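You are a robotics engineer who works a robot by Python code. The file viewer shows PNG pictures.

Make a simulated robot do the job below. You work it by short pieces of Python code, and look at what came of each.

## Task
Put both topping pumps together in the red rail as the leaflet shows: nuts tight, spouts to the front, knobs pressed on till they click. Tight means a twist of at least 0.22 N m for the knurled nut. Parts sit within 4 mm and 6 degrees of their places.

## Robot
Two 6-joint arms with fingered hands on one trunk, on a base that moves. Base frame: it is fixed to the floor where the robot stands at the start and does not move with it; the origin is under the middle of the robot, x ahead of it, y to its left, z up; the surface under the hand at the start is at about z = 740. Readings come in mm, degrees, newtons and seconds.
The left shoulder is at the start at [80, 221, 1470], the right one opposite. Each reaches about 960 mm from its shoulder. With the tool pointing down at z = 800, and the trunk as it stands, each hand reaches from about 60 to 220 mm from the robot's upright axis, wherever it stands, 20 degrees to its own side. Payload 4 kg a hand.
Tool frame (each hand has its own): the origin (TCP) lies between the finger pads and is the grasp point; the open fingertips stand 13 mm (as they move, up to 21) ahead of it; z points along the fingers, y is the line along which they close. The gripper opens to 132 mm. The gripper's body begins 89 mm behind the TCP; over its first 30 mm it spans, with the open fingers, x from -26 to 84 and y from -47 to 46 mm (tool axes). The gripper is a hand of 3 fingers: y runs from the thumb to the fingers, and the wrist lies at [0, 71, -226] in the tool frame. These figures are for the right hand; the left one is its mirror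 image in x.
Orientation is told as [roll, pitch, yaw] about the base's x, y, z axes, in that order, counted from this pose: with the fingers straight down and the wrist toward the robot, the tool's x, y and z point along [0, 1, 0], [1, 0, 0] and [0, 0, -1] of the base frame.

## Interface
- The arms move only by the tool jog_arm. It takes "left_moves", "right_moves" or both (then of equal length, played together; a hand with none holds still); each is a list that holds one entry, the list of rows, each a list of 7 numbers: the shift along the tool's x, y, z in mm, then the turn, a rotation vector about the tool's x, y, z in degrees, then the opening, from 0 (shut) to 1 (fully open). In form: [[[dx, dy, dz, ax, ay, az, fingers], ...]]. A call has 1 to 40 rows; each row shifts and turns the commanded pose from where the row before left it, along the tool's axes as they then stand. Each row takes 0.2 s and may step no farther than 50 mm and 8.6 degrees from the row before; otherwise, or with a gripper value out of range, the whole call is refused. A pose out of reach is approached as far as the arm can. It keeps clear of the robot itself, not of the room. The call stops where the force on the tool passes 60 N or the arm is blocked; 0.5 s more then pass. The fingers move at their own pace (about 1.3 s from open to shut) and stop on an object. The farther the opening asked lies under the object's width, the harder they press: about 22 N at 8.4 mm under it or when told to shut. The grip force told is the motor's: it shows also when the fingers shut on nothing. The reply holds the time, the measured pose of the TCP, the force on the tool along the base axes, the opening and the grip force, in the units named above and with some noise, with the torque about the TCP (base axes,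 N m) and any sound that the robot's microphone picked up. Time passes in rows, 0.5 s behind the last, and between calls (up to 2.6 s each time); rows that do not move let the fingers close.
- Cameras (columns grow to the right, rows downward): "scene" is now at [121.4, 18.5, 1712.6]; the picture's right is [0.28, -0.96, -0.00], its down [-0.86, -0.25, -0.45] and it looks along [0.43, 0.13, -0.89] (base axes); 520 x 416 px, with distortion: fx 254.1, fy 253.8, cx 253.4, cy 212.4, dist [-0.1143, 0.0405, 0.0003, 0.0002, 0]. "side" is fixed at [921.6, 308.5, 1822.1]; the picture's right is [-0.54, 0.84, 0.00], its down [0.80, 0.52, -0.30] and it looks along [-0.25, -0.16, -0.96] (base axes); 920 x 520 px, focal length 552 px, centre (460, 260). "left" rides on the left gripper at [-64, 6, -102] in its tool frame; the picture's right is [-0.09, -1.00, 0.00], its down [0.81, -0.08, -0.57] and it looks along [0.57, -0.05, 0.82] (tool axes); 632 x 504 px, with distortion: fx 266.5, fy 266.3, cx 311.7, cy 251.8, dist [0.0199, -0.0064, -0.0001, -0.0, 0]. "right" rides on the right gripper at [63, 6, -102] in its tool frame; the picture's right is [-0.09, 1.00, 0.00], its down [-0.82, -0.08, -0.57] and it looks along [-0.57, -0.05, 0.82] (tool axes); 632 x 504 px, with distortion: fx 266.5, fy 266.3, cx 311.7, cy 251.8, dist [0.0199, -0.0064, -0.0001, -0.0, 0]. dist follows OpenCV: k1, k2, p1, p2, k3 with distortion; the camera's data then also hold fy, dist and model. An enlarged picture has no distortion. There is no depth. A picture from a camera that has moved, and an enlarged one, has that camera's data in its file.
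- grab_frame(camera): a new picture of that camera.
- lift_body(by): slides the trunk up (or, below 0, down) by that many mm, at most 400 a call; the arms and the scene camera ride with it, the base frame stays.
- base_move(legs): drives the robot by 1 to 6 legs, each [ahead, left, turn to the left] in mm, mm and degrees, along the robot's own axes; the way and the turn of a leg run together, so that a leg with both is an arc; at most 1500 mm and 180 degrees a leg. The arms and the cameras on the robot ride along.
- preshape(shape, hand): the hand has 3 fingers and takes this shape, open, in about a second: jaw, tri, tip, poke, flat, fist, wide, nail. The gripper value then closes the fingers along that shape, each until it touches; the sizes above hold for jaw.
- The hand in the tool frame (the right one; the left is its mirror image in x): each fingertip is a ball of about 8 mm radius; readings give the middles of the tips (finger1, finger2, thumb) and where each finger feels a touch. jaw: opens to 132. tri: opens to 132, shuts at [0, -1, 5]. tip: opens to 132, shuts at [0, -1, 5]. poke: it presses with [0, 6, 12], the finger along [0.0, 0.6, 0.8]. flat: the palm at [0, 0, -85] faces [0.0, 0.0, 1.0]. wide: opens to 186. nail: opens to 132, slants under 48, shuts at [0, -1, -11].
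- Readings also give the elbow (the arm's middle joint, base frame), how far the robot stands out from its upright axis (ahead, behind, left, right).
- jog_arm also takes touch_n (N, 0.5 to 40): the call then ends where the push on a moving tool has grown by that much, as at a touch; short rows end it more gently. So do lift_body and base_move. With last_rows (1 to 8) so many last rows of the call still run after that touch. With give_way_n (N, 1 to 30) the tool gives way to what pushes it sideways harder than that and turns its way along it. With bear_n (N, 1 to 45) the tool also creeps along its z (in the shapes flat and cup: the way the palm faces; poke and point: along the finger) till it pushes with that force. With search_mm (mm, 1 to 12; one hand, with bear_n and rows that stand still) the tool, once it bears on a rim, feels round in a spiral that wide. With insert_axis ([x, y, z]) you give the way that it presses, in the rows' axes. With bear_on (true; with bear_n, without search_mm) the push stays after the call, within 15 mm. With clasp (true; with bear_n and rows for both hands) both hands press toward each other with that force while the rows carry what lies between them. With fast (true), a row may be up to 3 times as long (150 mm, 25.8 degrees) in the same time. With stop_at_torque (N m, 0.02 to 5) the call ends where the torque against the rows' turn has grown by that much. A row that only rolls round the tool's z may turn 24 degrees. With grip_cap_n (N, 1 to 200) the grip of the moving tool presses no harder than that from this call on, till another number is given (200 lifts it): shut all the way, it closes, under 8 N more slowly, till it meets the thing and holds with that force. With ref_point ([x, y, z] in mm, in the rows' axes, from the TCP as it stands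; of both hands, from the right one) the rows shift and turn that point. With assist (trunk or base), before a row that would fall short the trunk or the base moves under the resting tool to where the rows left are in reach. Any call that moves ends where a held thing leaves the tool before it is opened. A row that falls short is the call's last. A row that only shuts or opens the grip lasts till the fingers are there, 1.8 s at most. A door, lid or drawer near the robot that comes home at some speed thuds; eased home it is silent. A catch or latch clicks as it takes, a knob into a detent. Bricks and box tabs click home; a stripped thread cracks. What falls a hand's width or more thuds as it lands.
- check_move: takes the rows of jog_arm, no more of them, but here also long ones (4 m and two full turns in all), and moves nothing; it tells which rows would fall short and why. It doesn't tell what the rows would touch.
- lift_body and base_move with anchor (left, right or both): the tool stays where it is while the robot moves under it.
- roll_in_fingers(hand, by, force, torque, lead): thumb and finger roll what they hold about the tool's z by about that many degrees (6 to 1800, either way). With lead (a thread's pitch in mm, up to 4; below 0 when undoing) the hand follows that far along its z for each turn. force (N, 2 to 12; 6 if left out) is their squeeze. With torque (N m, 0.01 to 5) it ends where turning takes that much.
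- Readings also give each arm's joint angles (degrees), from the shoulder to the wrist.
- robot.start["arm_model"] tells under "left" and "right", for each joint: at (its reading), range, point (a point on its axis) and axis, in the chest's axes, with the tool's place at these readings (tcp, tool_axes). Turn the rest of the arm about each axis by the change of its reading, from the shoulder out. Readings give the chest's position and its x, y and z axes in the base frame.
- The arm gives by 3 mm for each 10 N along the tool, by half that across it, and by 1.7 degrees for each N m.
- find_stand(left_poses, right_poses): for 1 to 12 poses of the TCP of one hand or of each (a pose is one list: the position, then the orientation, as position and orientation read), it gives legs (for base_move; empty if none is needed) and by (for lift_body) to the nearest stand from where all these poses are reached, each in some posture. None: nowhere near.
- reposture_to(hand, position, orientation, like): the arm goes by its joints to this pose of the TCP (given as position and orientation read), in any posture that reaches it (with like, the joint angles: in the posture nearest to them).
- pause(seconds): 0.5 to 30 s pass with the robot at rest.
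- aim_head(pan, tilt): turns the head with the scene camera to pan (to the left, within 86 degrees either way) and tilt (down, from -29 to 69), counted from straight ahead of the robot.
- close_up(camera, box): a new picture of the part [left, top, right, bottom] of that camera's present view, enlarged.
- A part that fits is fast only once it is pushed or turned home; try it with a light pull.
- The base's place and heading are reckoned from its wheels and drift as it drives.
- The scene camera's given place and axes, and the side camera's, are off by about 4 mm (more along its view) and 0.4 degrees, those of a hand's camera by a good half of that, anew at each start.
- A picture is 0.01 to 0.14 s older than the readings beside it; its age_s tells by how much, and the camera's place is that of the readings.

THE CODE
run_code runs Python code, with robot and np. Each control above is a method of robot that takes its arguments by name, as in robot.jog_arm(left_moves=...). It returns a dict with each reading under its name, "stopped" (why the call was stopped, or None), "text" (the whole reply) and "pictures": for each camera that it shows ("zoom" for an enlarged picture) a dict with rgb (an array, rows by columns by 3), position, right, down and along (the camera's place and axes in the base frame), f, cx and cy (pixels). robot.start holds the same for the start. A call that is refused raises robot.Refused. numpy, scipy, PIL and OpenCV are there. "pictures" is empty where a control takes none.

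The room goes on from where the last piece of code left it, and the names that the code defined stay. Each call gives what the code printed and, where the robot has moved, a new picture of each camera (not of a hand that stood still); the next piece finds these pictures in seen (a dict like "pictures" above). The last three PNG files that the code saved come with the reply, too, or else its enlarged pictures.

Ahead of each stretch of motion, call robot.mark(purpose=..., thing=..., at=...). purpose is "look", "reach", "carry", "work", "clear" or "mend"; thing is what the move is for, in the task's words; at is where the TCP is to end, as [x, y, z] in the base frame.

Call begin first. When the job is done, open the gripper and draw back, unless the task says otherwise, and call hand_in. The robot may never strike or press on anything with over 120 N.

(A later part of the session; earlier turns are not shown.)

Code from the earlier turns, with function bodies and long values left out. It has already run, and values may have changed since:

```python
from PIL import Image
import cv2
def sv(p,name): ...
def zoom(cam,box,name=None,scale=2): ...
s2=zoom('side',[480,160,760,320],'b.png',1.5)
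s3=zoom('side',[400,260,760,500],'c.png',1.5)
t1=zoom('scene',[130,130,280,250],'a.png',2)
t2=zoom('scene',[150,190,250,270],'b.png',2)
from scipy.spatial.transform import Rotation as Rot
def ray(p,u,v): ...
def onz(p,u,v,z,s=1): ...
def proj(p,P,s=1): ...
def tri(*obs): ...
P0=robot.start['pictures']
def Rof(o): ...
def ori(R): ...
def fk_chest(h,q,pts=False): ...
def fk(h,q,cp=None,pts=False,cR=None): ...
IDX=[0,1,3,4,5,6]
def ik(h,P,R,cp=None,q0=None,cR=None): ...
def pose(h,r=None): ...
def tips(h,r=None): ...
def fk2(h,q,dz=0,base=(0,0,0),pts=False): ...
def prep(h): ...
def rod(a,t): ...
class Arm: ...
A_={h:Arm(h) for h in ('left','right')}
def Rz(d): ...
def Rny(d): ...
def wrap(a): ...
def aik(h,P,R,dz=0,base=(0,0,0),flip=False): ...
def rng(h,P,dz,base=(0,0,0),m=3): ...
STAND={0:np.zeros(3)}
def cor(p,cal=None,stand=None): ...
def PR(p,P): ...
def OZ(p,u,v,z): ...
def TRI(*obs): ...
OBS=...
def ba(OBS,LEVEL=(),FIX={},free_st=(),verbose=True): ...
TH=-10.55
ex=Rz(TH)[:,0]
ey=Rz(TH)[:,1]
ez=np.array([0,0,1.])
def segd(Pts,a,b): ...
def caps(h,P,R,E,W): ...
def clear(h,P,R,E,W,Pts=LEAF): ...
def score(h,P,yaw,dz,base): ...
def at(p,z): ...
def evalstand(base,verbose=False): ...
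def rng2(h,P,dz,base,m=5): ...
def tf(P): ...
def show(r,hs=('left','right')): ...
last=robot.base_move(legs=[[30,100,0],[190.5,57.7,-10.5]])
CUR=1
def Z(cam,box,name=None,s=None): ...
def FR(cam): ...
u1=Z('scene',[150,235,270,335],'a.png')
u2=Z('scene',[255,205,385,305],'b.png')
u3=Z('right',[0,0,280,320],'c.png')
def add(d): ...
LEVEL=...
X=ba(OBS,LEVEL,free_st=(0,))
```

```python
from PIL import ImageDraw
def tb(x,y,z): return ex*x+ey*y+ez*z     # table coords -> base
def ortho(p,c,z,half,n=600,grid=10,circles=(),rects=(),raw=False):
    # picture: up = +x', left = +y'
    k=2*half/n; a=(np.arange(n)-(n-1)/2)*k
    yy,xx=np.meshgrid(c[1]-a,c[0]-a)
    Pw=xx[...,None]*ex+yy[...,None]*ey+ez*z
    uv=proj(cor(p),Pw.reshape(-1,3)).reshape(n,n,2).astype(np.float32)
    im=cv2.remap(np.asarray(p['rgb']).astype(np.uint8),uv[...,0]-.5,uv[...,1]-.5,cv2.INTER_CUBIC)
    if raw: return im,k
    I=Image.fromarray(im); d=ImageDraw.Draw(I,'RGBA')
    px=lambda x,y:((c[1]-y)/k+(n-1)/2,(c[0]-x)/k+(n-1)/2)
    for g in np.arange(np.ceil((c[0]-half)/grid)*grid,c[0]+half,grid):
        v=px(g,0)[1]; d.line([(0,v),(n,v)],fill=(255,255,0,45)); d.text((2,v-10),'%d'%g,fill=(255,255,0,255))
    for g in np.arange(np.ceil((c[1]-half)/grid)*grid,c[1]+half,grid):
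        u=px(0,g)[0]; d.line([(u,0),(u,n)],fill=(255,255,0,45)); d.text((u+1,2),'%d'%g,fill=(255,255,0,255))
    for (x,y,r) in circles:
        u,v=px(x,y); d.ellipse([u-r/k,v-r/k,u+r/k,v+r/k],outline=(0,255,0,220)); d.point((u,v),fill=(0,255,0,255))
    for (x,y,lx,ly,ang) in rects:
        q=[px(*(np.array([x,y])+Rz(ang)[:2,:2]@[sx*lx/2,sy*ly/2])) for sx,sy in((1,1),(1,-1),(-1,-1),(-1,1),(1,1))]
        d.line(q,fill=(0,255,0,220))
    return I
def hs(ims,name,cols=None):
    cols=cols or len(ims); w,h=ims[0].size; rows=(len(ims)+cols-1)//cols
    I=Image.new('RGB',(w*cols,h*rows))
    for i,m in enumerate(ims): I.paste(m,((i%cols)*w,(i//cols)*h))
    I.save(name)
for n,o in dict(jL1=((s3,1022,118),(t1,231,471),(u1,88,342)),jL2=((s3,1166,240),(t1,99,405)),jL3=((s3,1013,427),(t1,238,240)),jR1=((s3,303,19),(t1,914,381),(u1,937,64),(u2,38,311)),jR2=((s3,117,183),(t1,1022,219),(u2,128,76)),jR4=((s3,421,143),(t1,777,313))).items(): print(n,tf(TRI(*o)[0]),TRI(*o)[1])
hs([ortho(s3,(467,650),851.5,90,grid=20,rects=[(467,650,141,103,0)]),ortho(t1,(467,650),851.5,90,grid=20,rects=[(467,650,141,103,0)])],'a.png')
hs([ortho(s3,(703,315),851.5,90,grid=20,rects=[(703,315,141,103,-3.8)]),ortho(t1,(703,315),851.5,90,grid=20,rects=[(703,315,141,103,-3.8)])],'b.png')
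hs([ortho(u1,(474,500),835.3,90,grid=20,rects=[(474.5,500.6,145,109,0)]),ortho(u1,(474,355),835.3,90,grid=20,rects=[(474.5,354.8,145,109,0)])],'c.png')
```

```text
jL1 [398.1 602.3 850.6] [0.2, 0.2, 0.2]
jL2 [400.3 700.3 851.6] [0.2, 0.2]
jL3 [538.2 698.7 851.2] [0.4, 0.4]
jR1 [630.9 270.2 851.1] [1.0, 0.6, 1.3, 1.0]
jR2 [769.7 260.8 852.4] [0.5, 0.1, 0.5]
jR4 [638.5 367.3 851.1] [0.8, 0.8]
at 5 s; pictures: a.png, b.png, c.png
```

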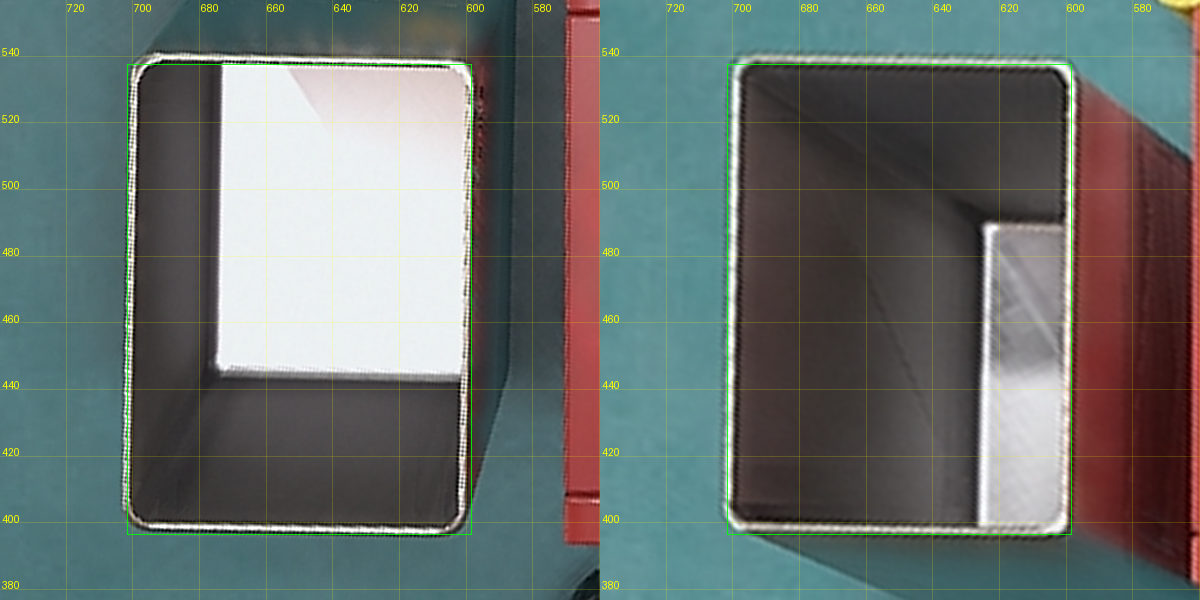

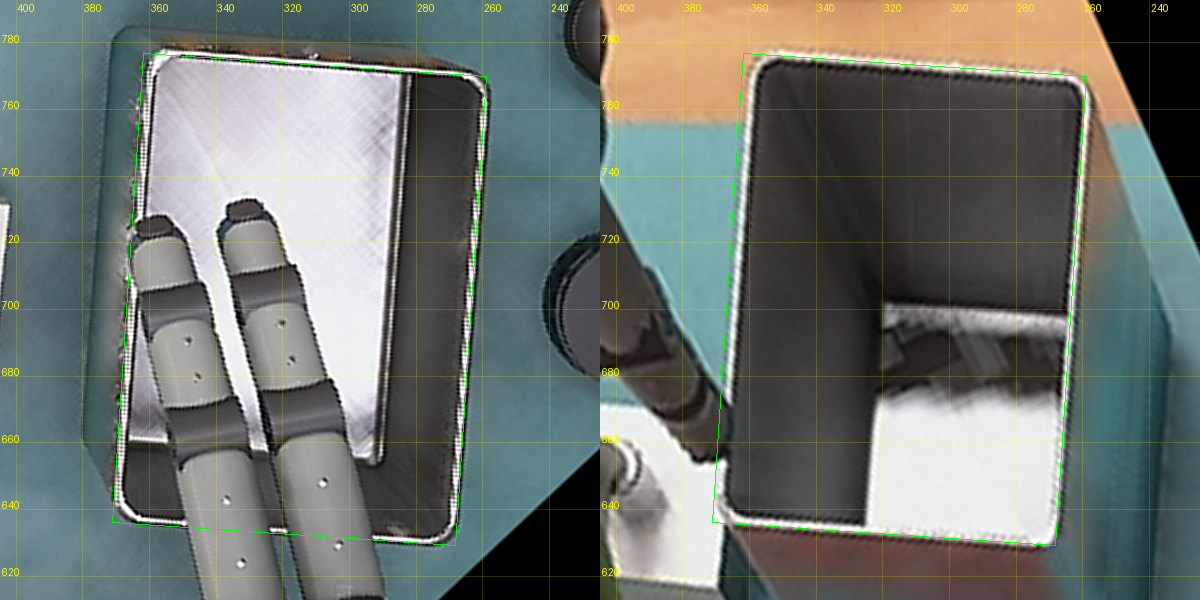

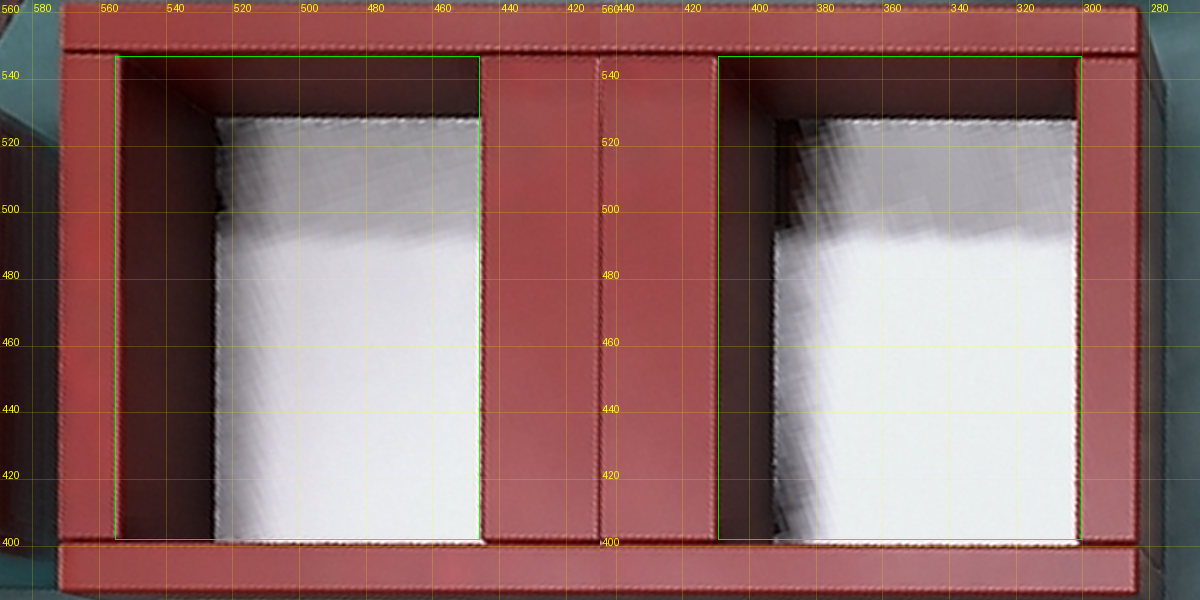

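```python
from scipy.spatial.transform import Slerp
def aik2(h,P,R,ddz=0,r=None):
    r=last if r is None else r
    A=A_[h]; sg=1 if h=='left' else -1
    B=np.array(r['chest axes']).T; b=np.array(r['chest position'])+[0,1.2,2.3+ddz]-B@np.array([1,0,1471.])
    P=B.T@(np.asarray(P,float)-b); R=B.T@R
    W=P+R@A.w; S=A.pp[1]; d=W-S
    a0=np.degrees(np.arctan2(d[1],d[0])); rr=np.hypot(d[0],d[1]); z=d[2]
    L1=np.hypot(37.9,375); L2=np.hypot(38,342); D=np.hypot(rr,z)
    g=np.arccos(np.clip((D*D-L1*L1-L2*L2)/(2*L1*L2),-1,1))
    a1=np.arctan2(37.9,375); a2=np.arctan2(-38,342)
    q3=np.degrees(g+a1-a2); q1=np.degrees(np.arctan2(rr,-z)-np.arctan2(L2*np.sin(g),L1+L2*np.cos(g))-a1)
    M=(Rz(a0)@Rny(q1+q3)).T@R@A.T.T
    q5=-np.degrees(np.arccos(np.clip(M[2,2],-1,1)))
    a4=np.degrees(np.arctan2(M[1,2],M[0,2])); a6=np.degrees(np.arctan2(M[2,1],-M[2,0]))
    q=np.array([sg*a0,q1,0,q3,sg*a4,q5,sg*a6])
    mar=min(np.min(np.minimum(q-A.rg[:,0],A.rg[:,1]-q)[IDX]), ((L1+L2)-D)/3)
    return q,mar,B@(S+Rz(a0)@Rny(q1)@np.array([37.9,0,-375]))+b,B@W+b
def down(yaw): return Rof([0,0,yaw])
GRIP={'left':1.0,'right':1.0}
def plan(h,wps,step=40,astep=7.5,blend=45,ease=True,start=None,n=None):
    """wps: list of (P,R or None,opening or None). returns poses per row"""
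    P,R=pose(h) if start is None else start
    Ps=[P];Rs=[R];Gs=[GRIP[h]]
    for w in wps:
        Ps.append(np.array(w[0],float)); Rs.append(Rs[-1] if len(w)<2 or w[1] is None else w[1]); Gs.append(Gs[-1] if len(w)<3 or w[2] is None else w[2])
    K=len(Ps)-1; Ps=np.array(Ps); sl=Slerp(np.arange(K+1),Rot.from_matrix(np.array(Rs)))
    u=np.linspace(0,K,200*K+1); pos=np.stack([np.interp(u,np.arange(K+1),Ps[:,i]) for i in range(3)],1)
    for k in range(1,K):
        la=np.linalg.norm(Ps[k]-Ps[k-1])+1e-6; lb=np.linalg.norm(Ps[k+1]-Ps[k])+1e-6
        fa=min(.5,blend/la); fb=min(.5,blend/lb)
        a=Ps[k]+(Ps[k-1]-Ps[k])*fa; b=Ps[k]+(Ps[k+1]-Ps[k])*fb
        m=(u>=k-fa)&(u<=k+fb); t=np.where(u[m]<k,.5*(u[m]-k+fa)/fa,.5+.5*(u[m]-k)/fb)[:,None]
        pos[m]=(1-t)**2*a+2*t*(1-t)*Ps[k]+t**2*b
    rot=sl(u); dr=np.degrees((rot[:-1].inv()*rot[1:]).magnitude())
    c=np.r_[0,np.cumsum(np.maximum(np.linalg.norm(np.diff(pos,axis=0),axis=1)/step,dr/astep)+1e-9)]
    L=c[-1]
    if n is None: n=max(1,int(np.ceil(L+(1.6 if ease and L>0.6 else 0))))
    w=np.ones(n)
    if ease and n>=3:
        w[0]=.55; w[-1]=.35
        if n>=4: w[-2]=.75
    s=np.cumsum(w)/w.sum()*L; uu=np.interp(s,c,u); uu[-1]=K
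    out=[(np.array([np.interp(x,u,pos[:,i]) for i in range(3)]),sl(x).as_matrix(),float(np.interp(x,np.arange(K+1),Gs))) for x in uu]
    return (P,R),out
def torows(st,out):
    P,R=st; rows=[]
    for p,r,g in out:
        rows.append([*(R.T@(p-P)).round(3).tolist(),*Rot.from_matrix(R.T@r).as_rotvec(degrees=True).round(3).tolist(),round(min(1,max(0,g)),4)]); P,R=p,r
    return rows
def audit(h,out,ddz=0,v=True):
    qs=[];ms=[];cs=[]
    for p,r,g in out:
        q,m,E,W=aik2(h,p,r,ddz); qs.append(q); ms.append(m); cs.append(clear(h,p,r,E,W))
    qs=np.array(qs); dq=np.abs(np.diff(np.vstack([last[h+'_joint angles'],qs]),axis=0)).max()
    if v: print(h,len(out),'rows; joint margin %.1f at %d; leaflet clearance %.0f at %d; max dq %.0f; q end'%(min(ms),np.argmin(ms),min(cs),np.argmin(cs),dq),qs[-1].round())
    return min(ms),min(cs),dq
def go(h,wps,dry=False,hold=0,force=False,kw={},**pk):
    global last
    st,out=plan(h,wps,**pk); rows=torows(st,out); m,c,dq=audit(h,out)
    rows+=[[0,0,0,0,0,0,rows[-1][6]]]*hold
    if dry:
        print('  check:',robot.check_move(**{h+'_moves':[rows]})['text'].split('\n')[0]); return
    assert force or (c>0 and m>-1.5),'audit'
    last=robot.jog_arm(**{h+'_moves':[rows]},**kw); GRIP[h]=rows[-1][6]
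    show(last,(h,)); print('  err(table)',tf(pose(h)[0]-out[-1][0]),'at',tf(pose(h)[0]),'tips',last[h+'_fingertips'])
    return last
jR=tb(703,314.5,0); jL=tb(468.3,650.3,0)
WL=tb(474.6,499.7,0); WR=tb(474.6,356.0,0)
go('left',[(at(jR,960)+20*ex,down(TH-80),1),(at(jR,900),down(TH-90-3.8),1)],dry=True)
```

```text
left 15 rows; joint margin -4.5 at 6; leaflet clearance 129 at 14; max dq 7; q end [ -20.   10.    0.   82.  -39. -102.  -78.]
  check: left hand would fall short: row 3, 4, 5, 6, 7, 9 (row 3: joint 5 at its end (1 is at the shoulder); short by 8.0 mm and 3.0 degrees; another posture of the arm reaches the last pose; with assist the robot looks for a place from which the rows are in reach)
at 5 s; pictures: scene, side
```

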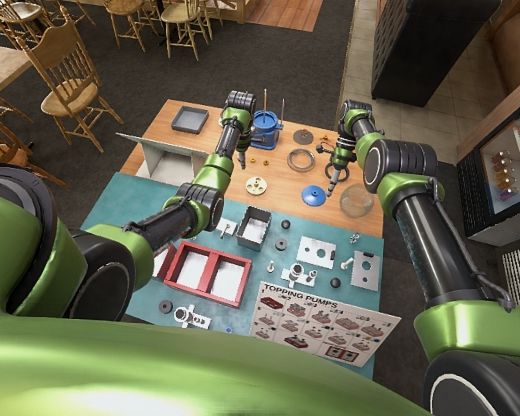

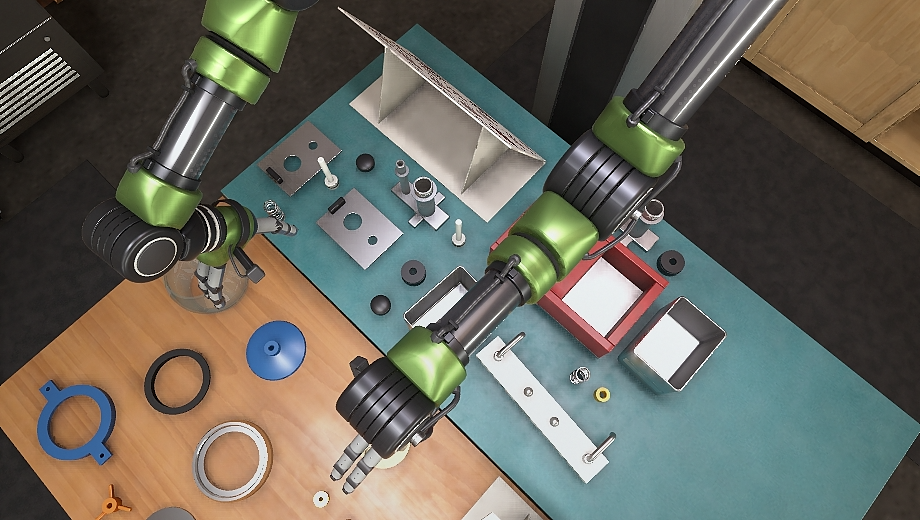

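```python
def tilt(yaw,deg,az): # lean the fingers toward azimuth az
    return Rot.from_rotvec(np.radians(deg)*np.array([np.sin(np.radians(az)),-np.cos(np.radians(az)),0])).as_matrix()@down(yaw)
P,R=pose('left')
wp=[(at(jR,985)+70*ex,tilt(TH-60,12,TH),1),(at(jR,900),down(TH-90-3.8),1)]
st,out=plan('left',wp,start=(P+[0,0,60],R),blend=80); m,c,dq=audit('left',out,60)
if m>2:
    robot.mark(purpose='reach',thing='jar',at=at(jR,900).tolist())
    last=robot.lift_body(by=60); show(last)
    go('left',wp,blend=80)
```

```text
left 15 rows; joint margin 0.9 at 3; leaflet clearance 159 at 14; max dq 6; q end [-20.  12.   0.  69. -38. -93. -71.]
at 5 s; pictures: none, as the robot has not moved
```

```python
wp=[(at(jR,990)+80*ex,tilt(TH-60,20,TH),1),(at(jR,900),down(TH-90-3.8),1)]
st,out=plan('left',wp,start=(P+[0,0,60],R),blend=80); m,c,dq=audit('left',out,60)
if m>2:
    robot.mark(purpose='reach',thing='jar',at=at(jR,900).tolist())
    last=robot.lift_body(by=60); show(last)
    go('left',wp,blend=80)
```

```text
left 15 rows; joint margin 2.6 at 2; leaflet clearance 159 at 14; max dq 6; q end [-20.  12.   0.  69. -38. -93. -71.]
t 6.5 stopped None
  left [983.9, 222.0, 1087.5] [0.0, -28.6, -10.5] F [0.0, 0.1, -0.8] T [0.01, 0.01, 0.03] w 132.0 gf 0.1
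  right [881.0, -91.6, 1087.0] [0.2, -2.3, -10.3] F [-0.5, 0.1, -0.3] T [0.0, 0.03, 0.0] w 132.0 gf 0.1
left 15 rows; joint margin 2.7 at 2; leaflet clearance 159 at 14; max dq 6; q end [-20.  11.   0.  69. -38. -93. -71.]
t 10.7 stopped None
  left [744.6, 180.3, 902.0] [-0.2, 0.0, -104.2] F [-0.8, -0.1, 0.7] T [0.02, 0.0, 0.0] w 132.0 gf 0.0
  > left joints allow a turn about the tool's z of: [90.0, -60.0]
  err(table) [-4.  -0.9  2. ] at [699.  313.6 902. ] tips [[-12.4, 74.0, 4.9], [12.2, 73.1, 5.0], [0.0, -75.4, 3.8]]
at 11 s; pictures: scene, right, left, side
```

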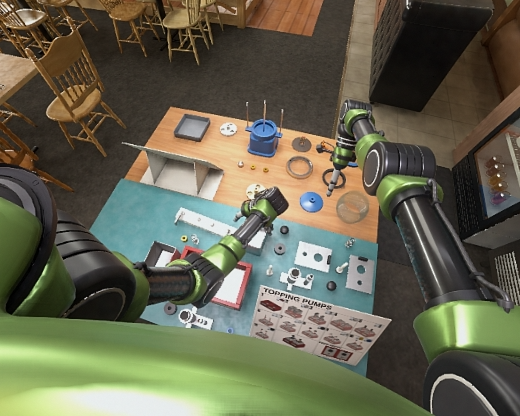

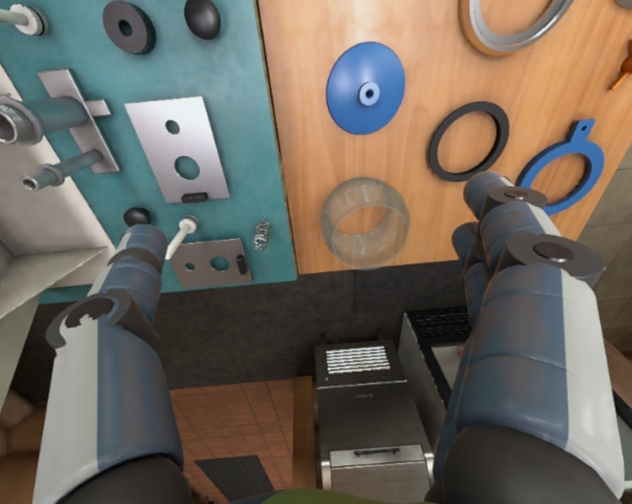

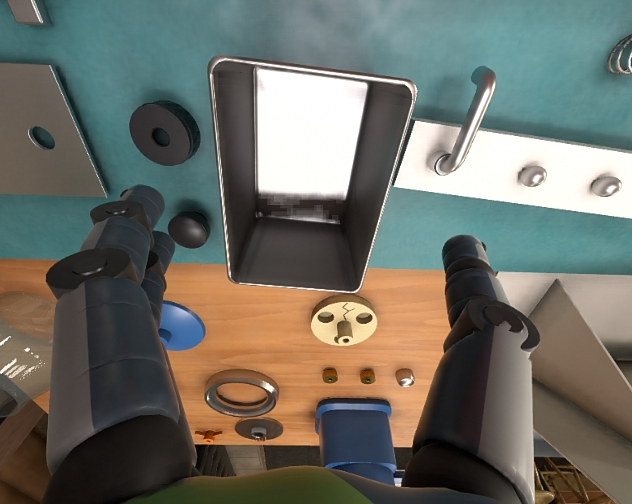

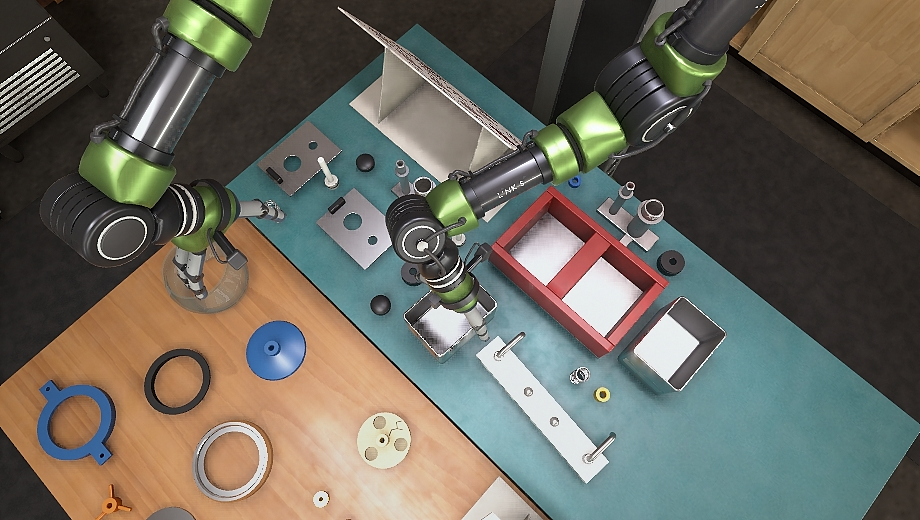

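```python
MOUNT={}
for h in ('left','right'):
    P,R=pose(h,robot.start); p=P0[h]; C=np.stack([p['right'],p['down'],p['along']],1)
    MOUNT[h]=(R.T@(p['position']-P),R.T@C); print(h,np.round(MOUNT[h][0],2).tolist(),np.round(MOUNT[h][1],4).tolist())
def campose(h,p=None):
    p=FR(h) if p is None else p
    C=np.stack([p['right'],p['down'],p['along']],1); R=C@MOUNT[h][1].T
    U,_,V=np.linalg.svd(R); R=U@V
    return np.asarray(p['position'])-R@MOUNT[h][0],R
for i in range(3):
    p=FR('left'); P,R=campose('left',p); print(np.round(tf(P),2).tolist(),np.round(ori(R),2).tolist(),p['position'])
print(last['chest position'],last['chest axes'],last['trunk travel left (down, up)'])
v1=Z('left',[0,20,260,270],'a.png'); v2=Z('left',[190,40,450,300],'b.png'); v3=Z('left',[390,30,632,250],'c.png')
```

```text
left [-63.58, 4.12, -100.49] [[-0.0943, 0.8144, 0.5726], [-0.9956, -0.0763, -0.0554], [-0.0015, -0.5752, 0.818]]
right [63.74, 7.86, -100.95] [[-0.0904, -0.815, -0.5723], [0.9959, -0.0733, -0.0527], [0.001, -0.5747, 0.8184]]
[699.8, 312.89, 901.77] [-0.3, -0.11, -104.34] [ 683.2  191.3 1002.6]
[699.8, 312.89, 901.77] [-0.3, -0.11, -104.34] [ 683.2  191.3 1002.6]
[699.8, 312.89, 901.77] [-0.3, -0.11, -104.34] [ 683.2  191.3 1002.6]
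[233.9, 135.8, 1580.2] [[0.9832, -0.1823, -0.0033], [0.1823, 0.9832, 0.0], [0.0033, -0.0006, 1.0]] [-833.0, 7.0]
at 11 s; pictures: a.png, b.png, c.png
```

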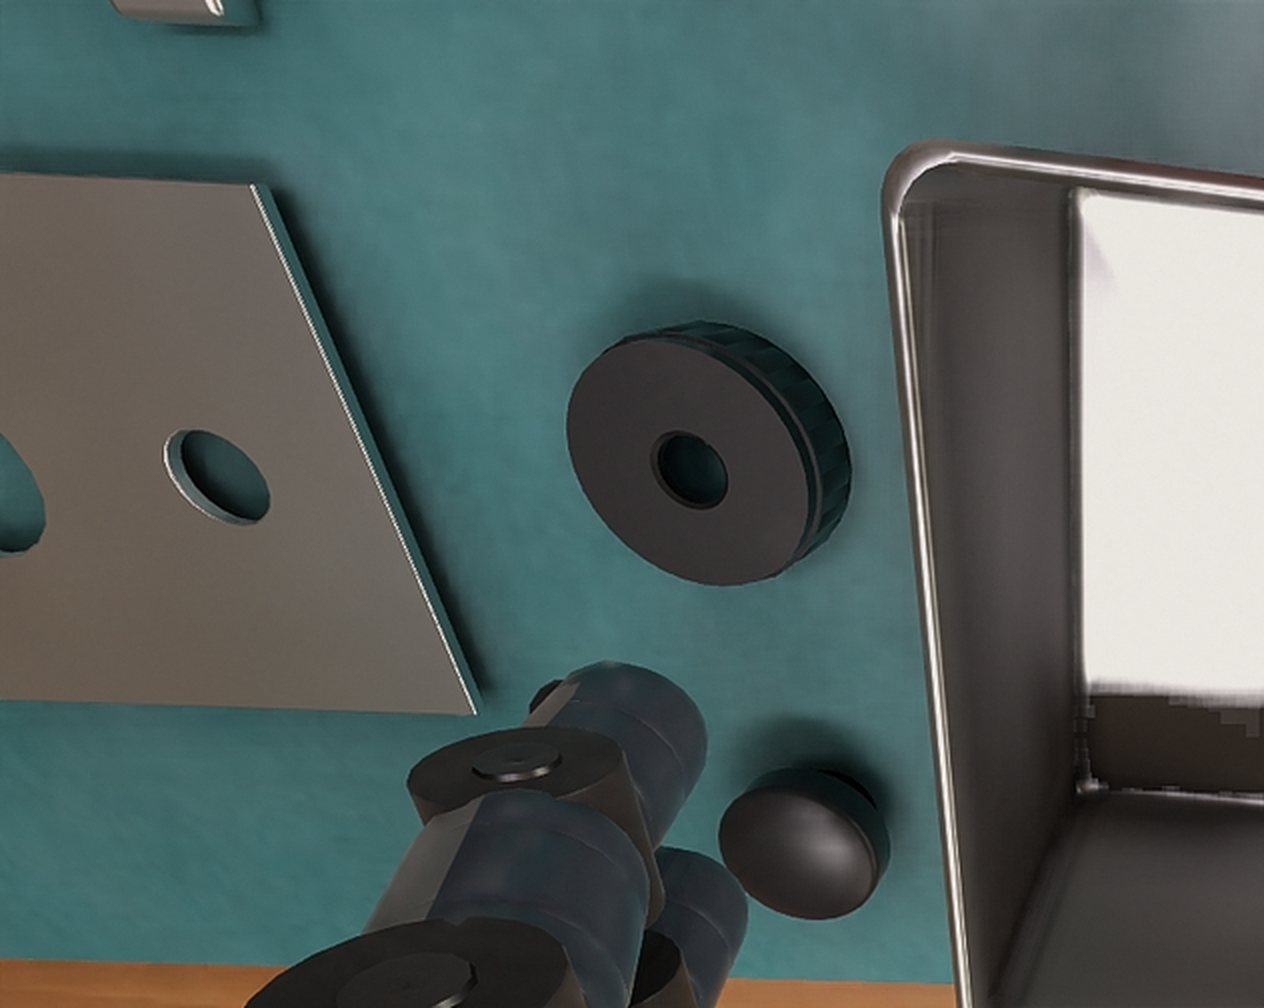

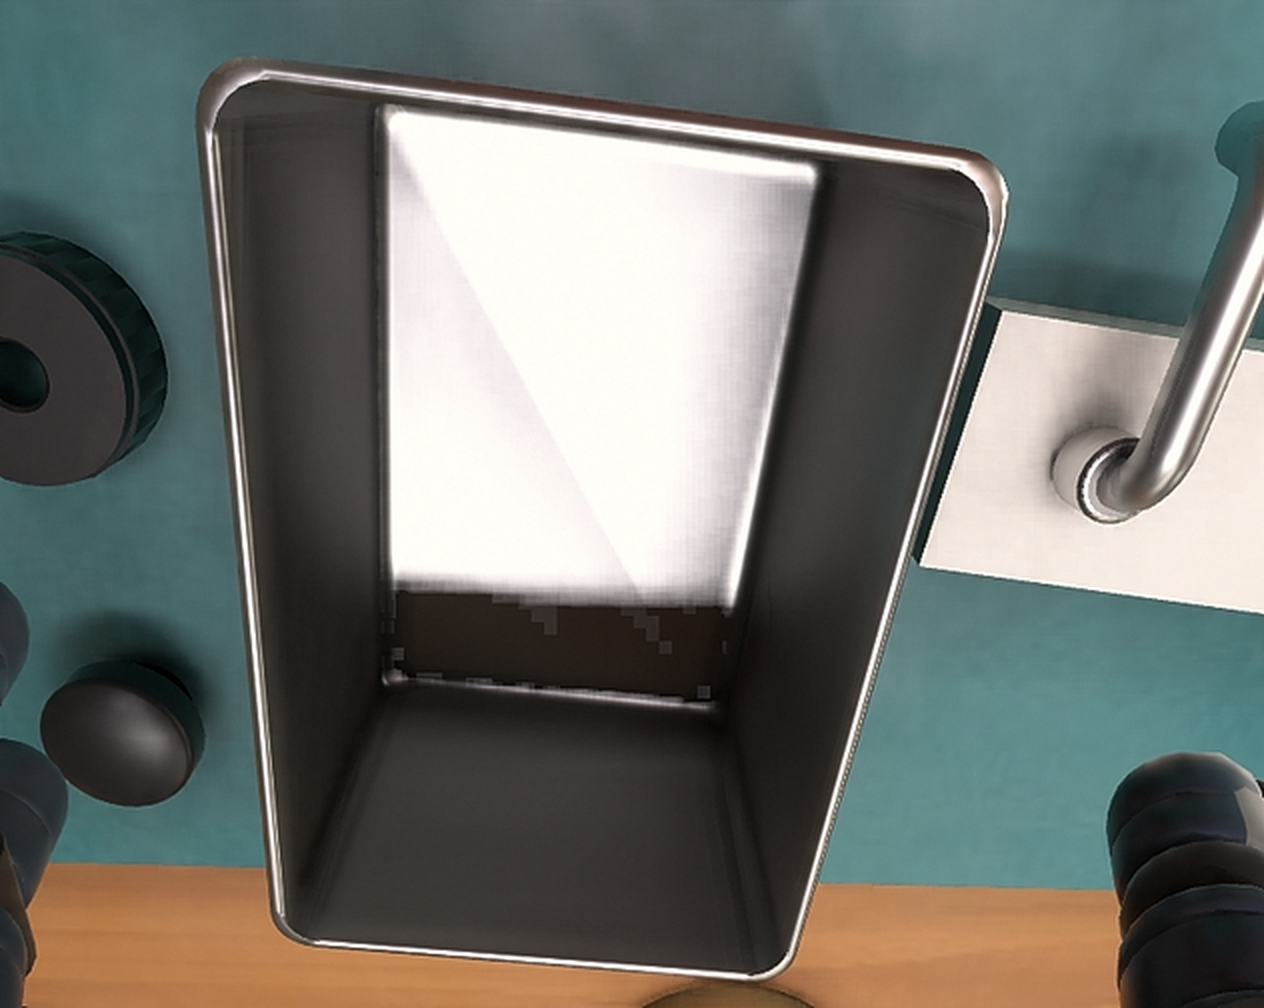

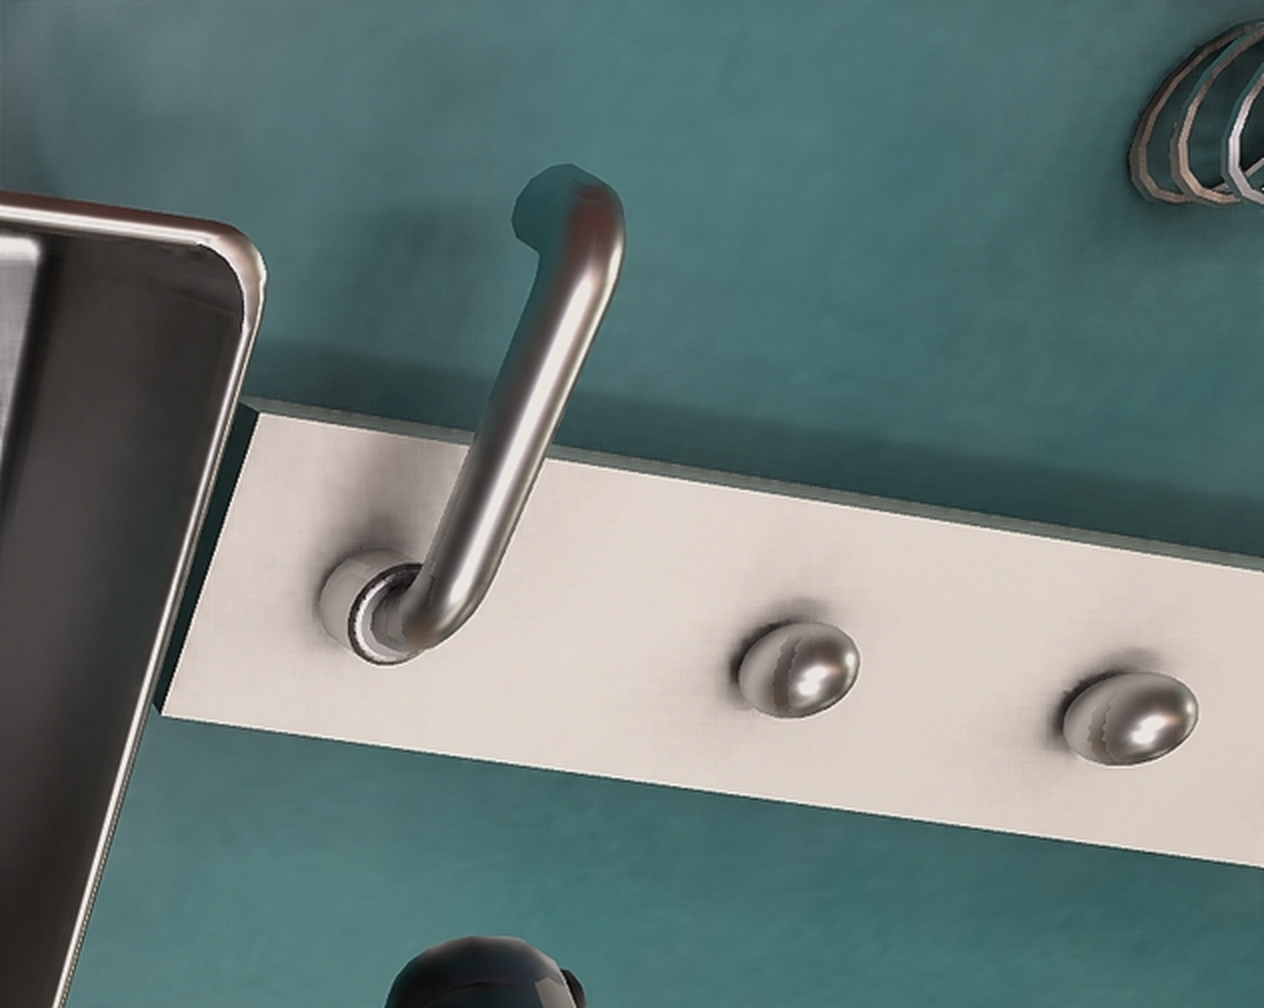

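```python
MS={'left':[MOUNT['left']],'right':[MOUNT['right']]}
def addmount(h,p=None):
    p=FR(h) if p is None else p
    P,R=pose(h); C=np.stack([p['right'],p['down'],p['along']],1)
    m=(R.T@(p['position']-P),R.T@C); MS[h].append(m); return m
for h in ('left','right'): print(h,np.round(addmount(h)[0],2).tolist())
add({'lA4':[(v1,251,186)],'lA1':[(v1,472,712)],'lAsm':[(v1,216,479)],'nutR':[(v1,689,471)],'ballR':[(v3,798,669)],'ballL':[(v3,1128,718)],
 'rack3':[(v3,260,414),(s3,423,247),(v2,1002,310)],'rack4':[(v3,163,714),(s3,352,311),(v2,921,567)],'rack2':[(s3,785,655),(t1,413,168)]})
OBS.pop('rack2')
LEVEL.append(['rack1','rack3','rack4'])
X=ba(OBS,LEVEL,free_st=(0,))
for n in ('lA1','nutR','ballR','ballL','rack1','rack3','rack4','railBL','railBR','divFL','divBR','cylL','cylR','tubeR'): print(n,tf(X[n]))
hs([ortho(v2,(703,315),851,90,grid=20,rects=[(703,314.5,143,103,-3.8)]),ortho(s3,(703,315),851,90,grid=20,rects=[(703,314.5,143,103,-3.8)])],'a.png')
```

```text
left [-62.57, 4.4, -100.38]
right [63.9, 5.93, -103.42]
scene [1.92, 1.31, 2.52, 0.13, -0.16, 0.17]
side [0.62, -1.27, 2.01, 0.43, 0.01, 0.06]
left [0.08, -2.95, -4.4, 0.02, 0.08, -0.12]
right [-0.67, 0.66, 4.17, 0.05, -0.03, 0.05]
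{0: array([ 0.5, -1. , -0. ]), 1: array([0., 0., 0.])} cost 33.328105028178236
lA1 [746.7 111.  752.4]
nutR [684.9 187.9 765.6]
ballR [705.3 508.6 773.9]
ballL [713.  577.5 773.9]
rack1 [753.  688.7 765.7]
rack3 [665.7 398.  765.7]
rack4 [721.4 392.5 765.6]
railBL [562.2 566.7 834.2]
railBR [562.4 279.8 834.4]
divFL [402.  441.  834.8]
divBR [547.5 405.4 834.8]
cylL [304.8 456.1 867.9]
cylR [567.3 110.6 867.9]
tubeR [567.1  50.6 877.2]
at 11 s; pictures: a.png
```

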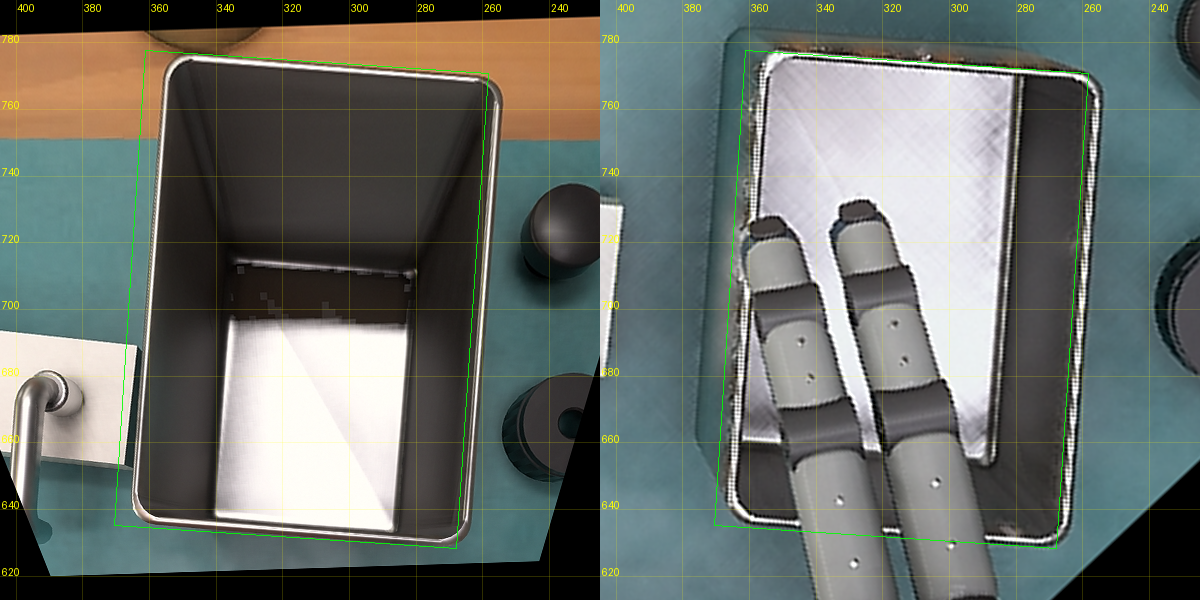

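```python
def draw(p,pts=(),circ=(),sph=(),lines=(),name=None,crop=None):
    s=p['s']; I=Image.fromarray(np.asarray(p['rgb']).astype(np.uint8)); I=I.resize((int(I.width*s),int(I.height*s)),Image.LANCZOS); d=ImageDraw.Draw(I)
    a=np.linspace(0,2*np.pi,60); q=cor(p)
    for P in pts:
        u,v=PR(p,P)[0]; d.line([(u-6,v),(u+6,v)],fill=(255,0,0)); d.line([(u,v-6),(u,v+6)],fill=(255,0,0))
    for c in circ:
        P,r=c[:2]; Rr=np.eye(3) if len(c)<3 else c[2]
        d.line([tuple(x) for x in PR(p,np.asarray(P)+r*(np.cos(a)[:,None]*Rr[:,0]+np.sin(a)[:,None]*Rr[:,1]))],fill=(0,255,0))
    for P,r in sph:
        n=P-q['position']; n/=np.linalg.norm(n); e1=np.cross(n,[.3,.5,.8]); e1/=np.linalg.norm(e1); e2=np.cross(n,e1)
        d.line([tuple(x) for x in PR(p,P+r*(np.cos(a)[:,None]*e1+np.sin(a)[:,None]*e2))],fill=(255,255,0))
    for L in lines: d.line([tuple(x) for x in PR(p,L)],fill=(0,255,255))
    if crop: I=I.crop(crop)
    if name: I.save(name)
    return I
f1=Z('left',[80,170,200,290]); f2=Z('left',[410,210,530,310]); f3=Z('right',[90,200,210,300]); f4=Z('right',[430,160,560,280])
tl=tips('left'); tr=tips('right')
ims=[draw(p,sph=[(t,8) for t in tt]).resize((632,504)) for p,tt in((f1,tl),(f2,tl),(f3,tr),(f4,tr))]
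hs(ims,'a.png',2)
s5=Z('side',[430,280,530,360]); s6=Z('side',[160,190,300,310])
hs([draw(s5,sph=[(t,8) for t in tl]),draw(s6,sph=[(t,8) for t in tr])],'b.png',1)
```

```text
at 11 s; pictures: a.png, b.png
```

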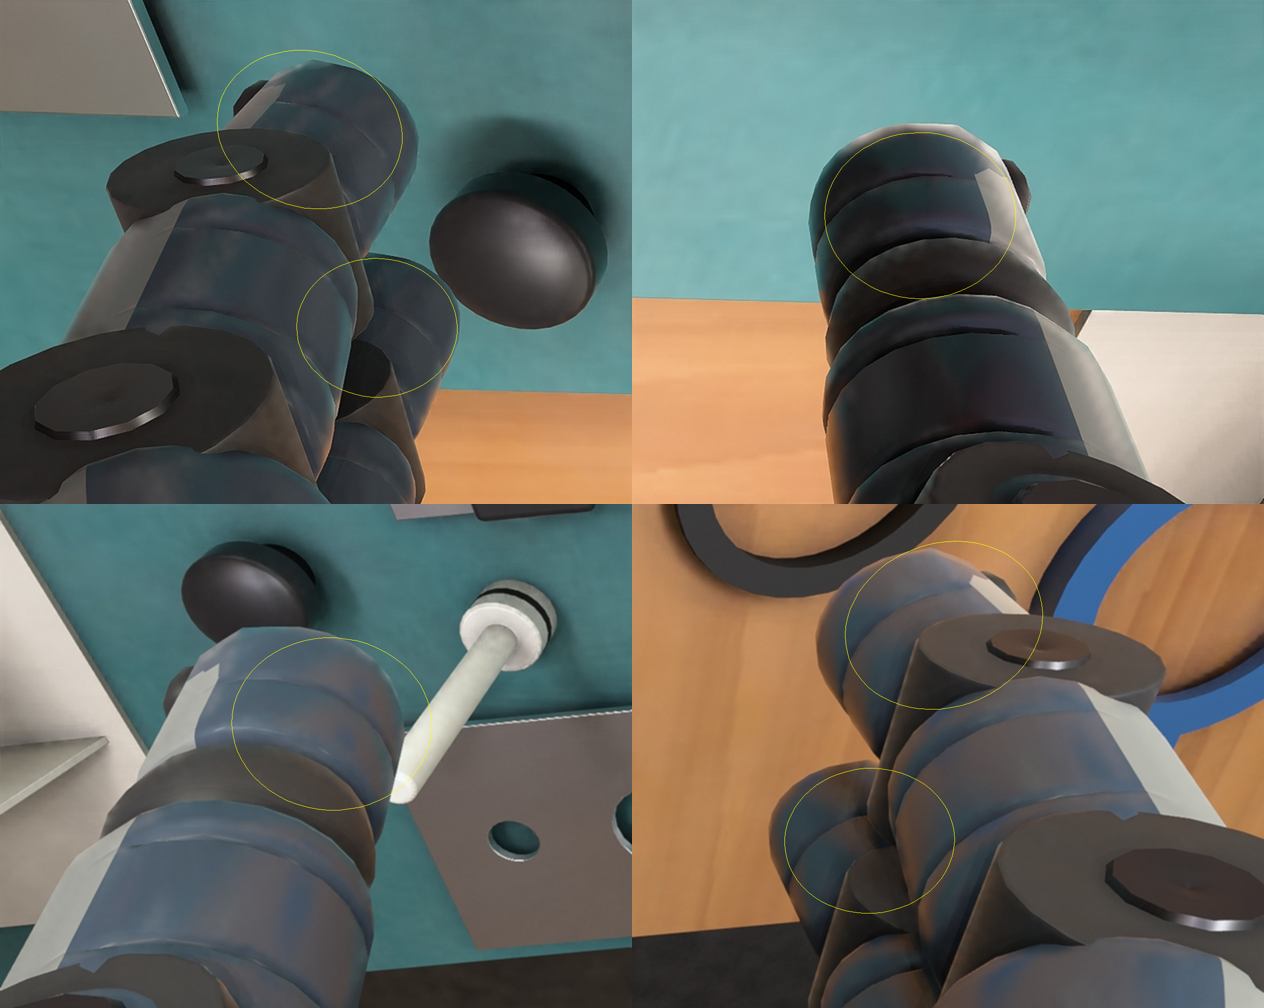

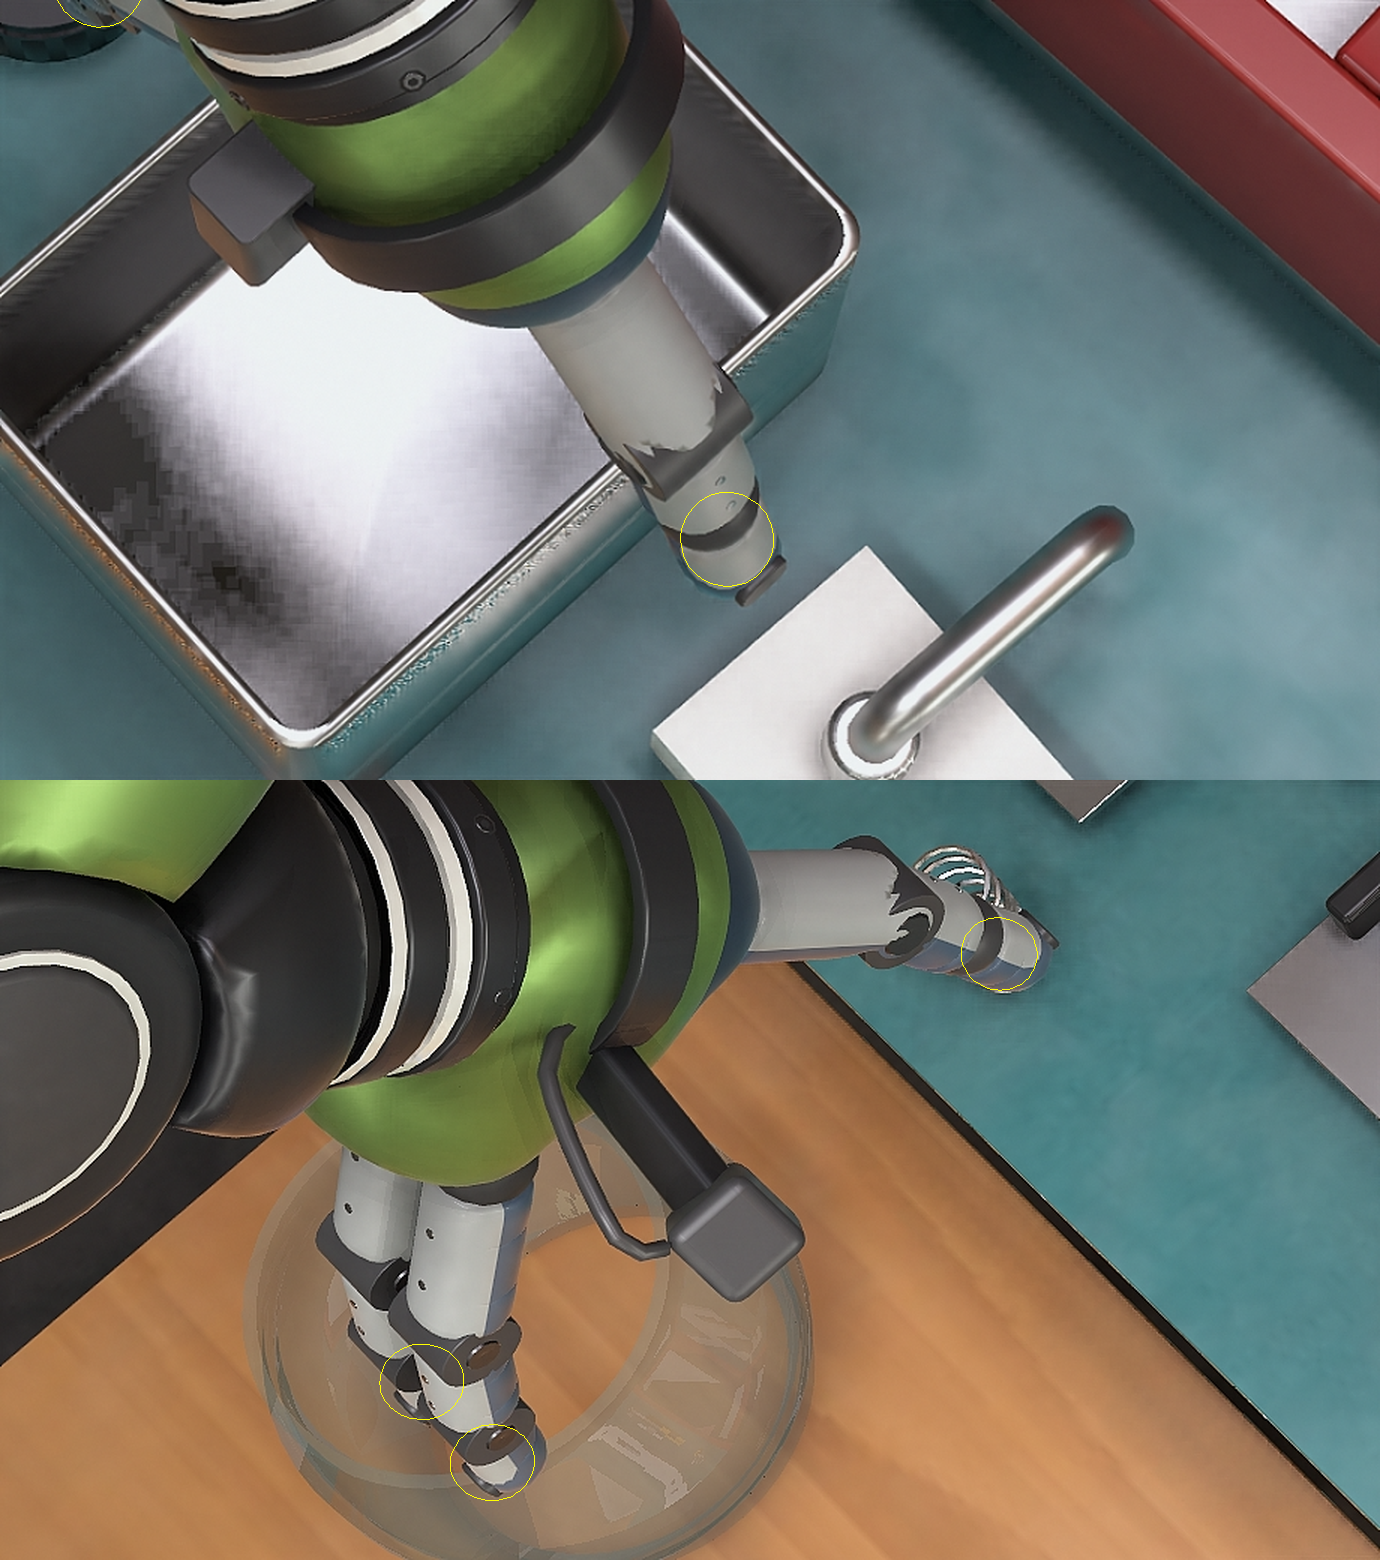

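```python
def setmount():
    for h in MS:
        C=np.mean([m[1] for m in MS[h]],0); U,_,V=np.linalg.svd(C)
        MOUNT[h]=(np.mean([m[0] for m in MS[h]],0),U@V)
setmount()
def go(h,wps,dry=False,hold=0,force=False,kw={},extra=(),quiet=False,**pk):
    global last
    st,out=plan(h,wps,start=campose(h),**pk); rows=torows(st,out); m,c,dq=audit(h,out)
    rows+=[[0,0,0,0,0,0,rows[-1][6]]]*hold
    rows+=list(extra)
    if dry:
        print('  check:',robot.check_move(**{h+'_moves':[rows]})['text'].split('\n')[0]); return
    assert force or (c>0 and m>-1.5),'audit'
    last=robot.jog_arm(**{h+'_moves':[rows]},**kw); GRIP[h]=rows[-1][6]
    rep(h,out[-1][0]); return last
def rep(h,tgt=None):
    show(last,(h,)); p=FR(h); m=addmount(h,p); P,R=campose(h,p)
    print('  cam TCP',tf(P),ori(R),'' if tgt is None else 'err %s'%tf(P-tgt),'mount',m[0],'tips',last[h+'_fingertips'])
def rows_(h,rows,**kw):
    global last
    last=robot.jog_arm(**{h+'_moves':[rows]},**kw); GRIP[h]=rows[-1][6]; rep(h); return last
def grip(h,g,n=1,**kw): return rows_(h,[[0,0,0,0,0,0,g]]*n,**kw)
jR=tb(702.8,310.0,0); WL=tb(474.8,495.2,0); WR=tb(474.8,351.7,0)
robot.mark(purpose='reach',thing='jar',at=at(jR,851.5).tolist())
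go('left',[(at(jR,870),down(TH-90-3.9),1),(at(jR,851.5),None,0.96)],step=20,blend=10)
v4=Z('left',[120,20,520,340],'a.png')
```

```text
left 5 rows; joint margin 17.0 at 4; leaflet clearance 145 at 4; max dq 4; q end [-21.  15.   0.  56. -38. -85. -65.]
t 12.2 stopped None
  left [747.8, 177.8, 851.5] [0.2, 0.1, -104.7] F [-0.7, 0.8, -1.1] T [0.02, -0.03, 0.01] w 125.2 gf 0.0
  > left joints allow a turn about the tool's z of: [90.0, -250.0]
  cam TCP [703.4 309.9 853.2] [   0.2    0.2 -104.7] err [ 0.6 -0.1  1.7] mount [ -62.1    6.2 -102.1] tips [[-11.7, 70.4, 5.1], [12.0, 70.8, 5.2], [-0.1, -71.6, 4.5]]
at 12 s; pictures: scene, left, side, a.png
```

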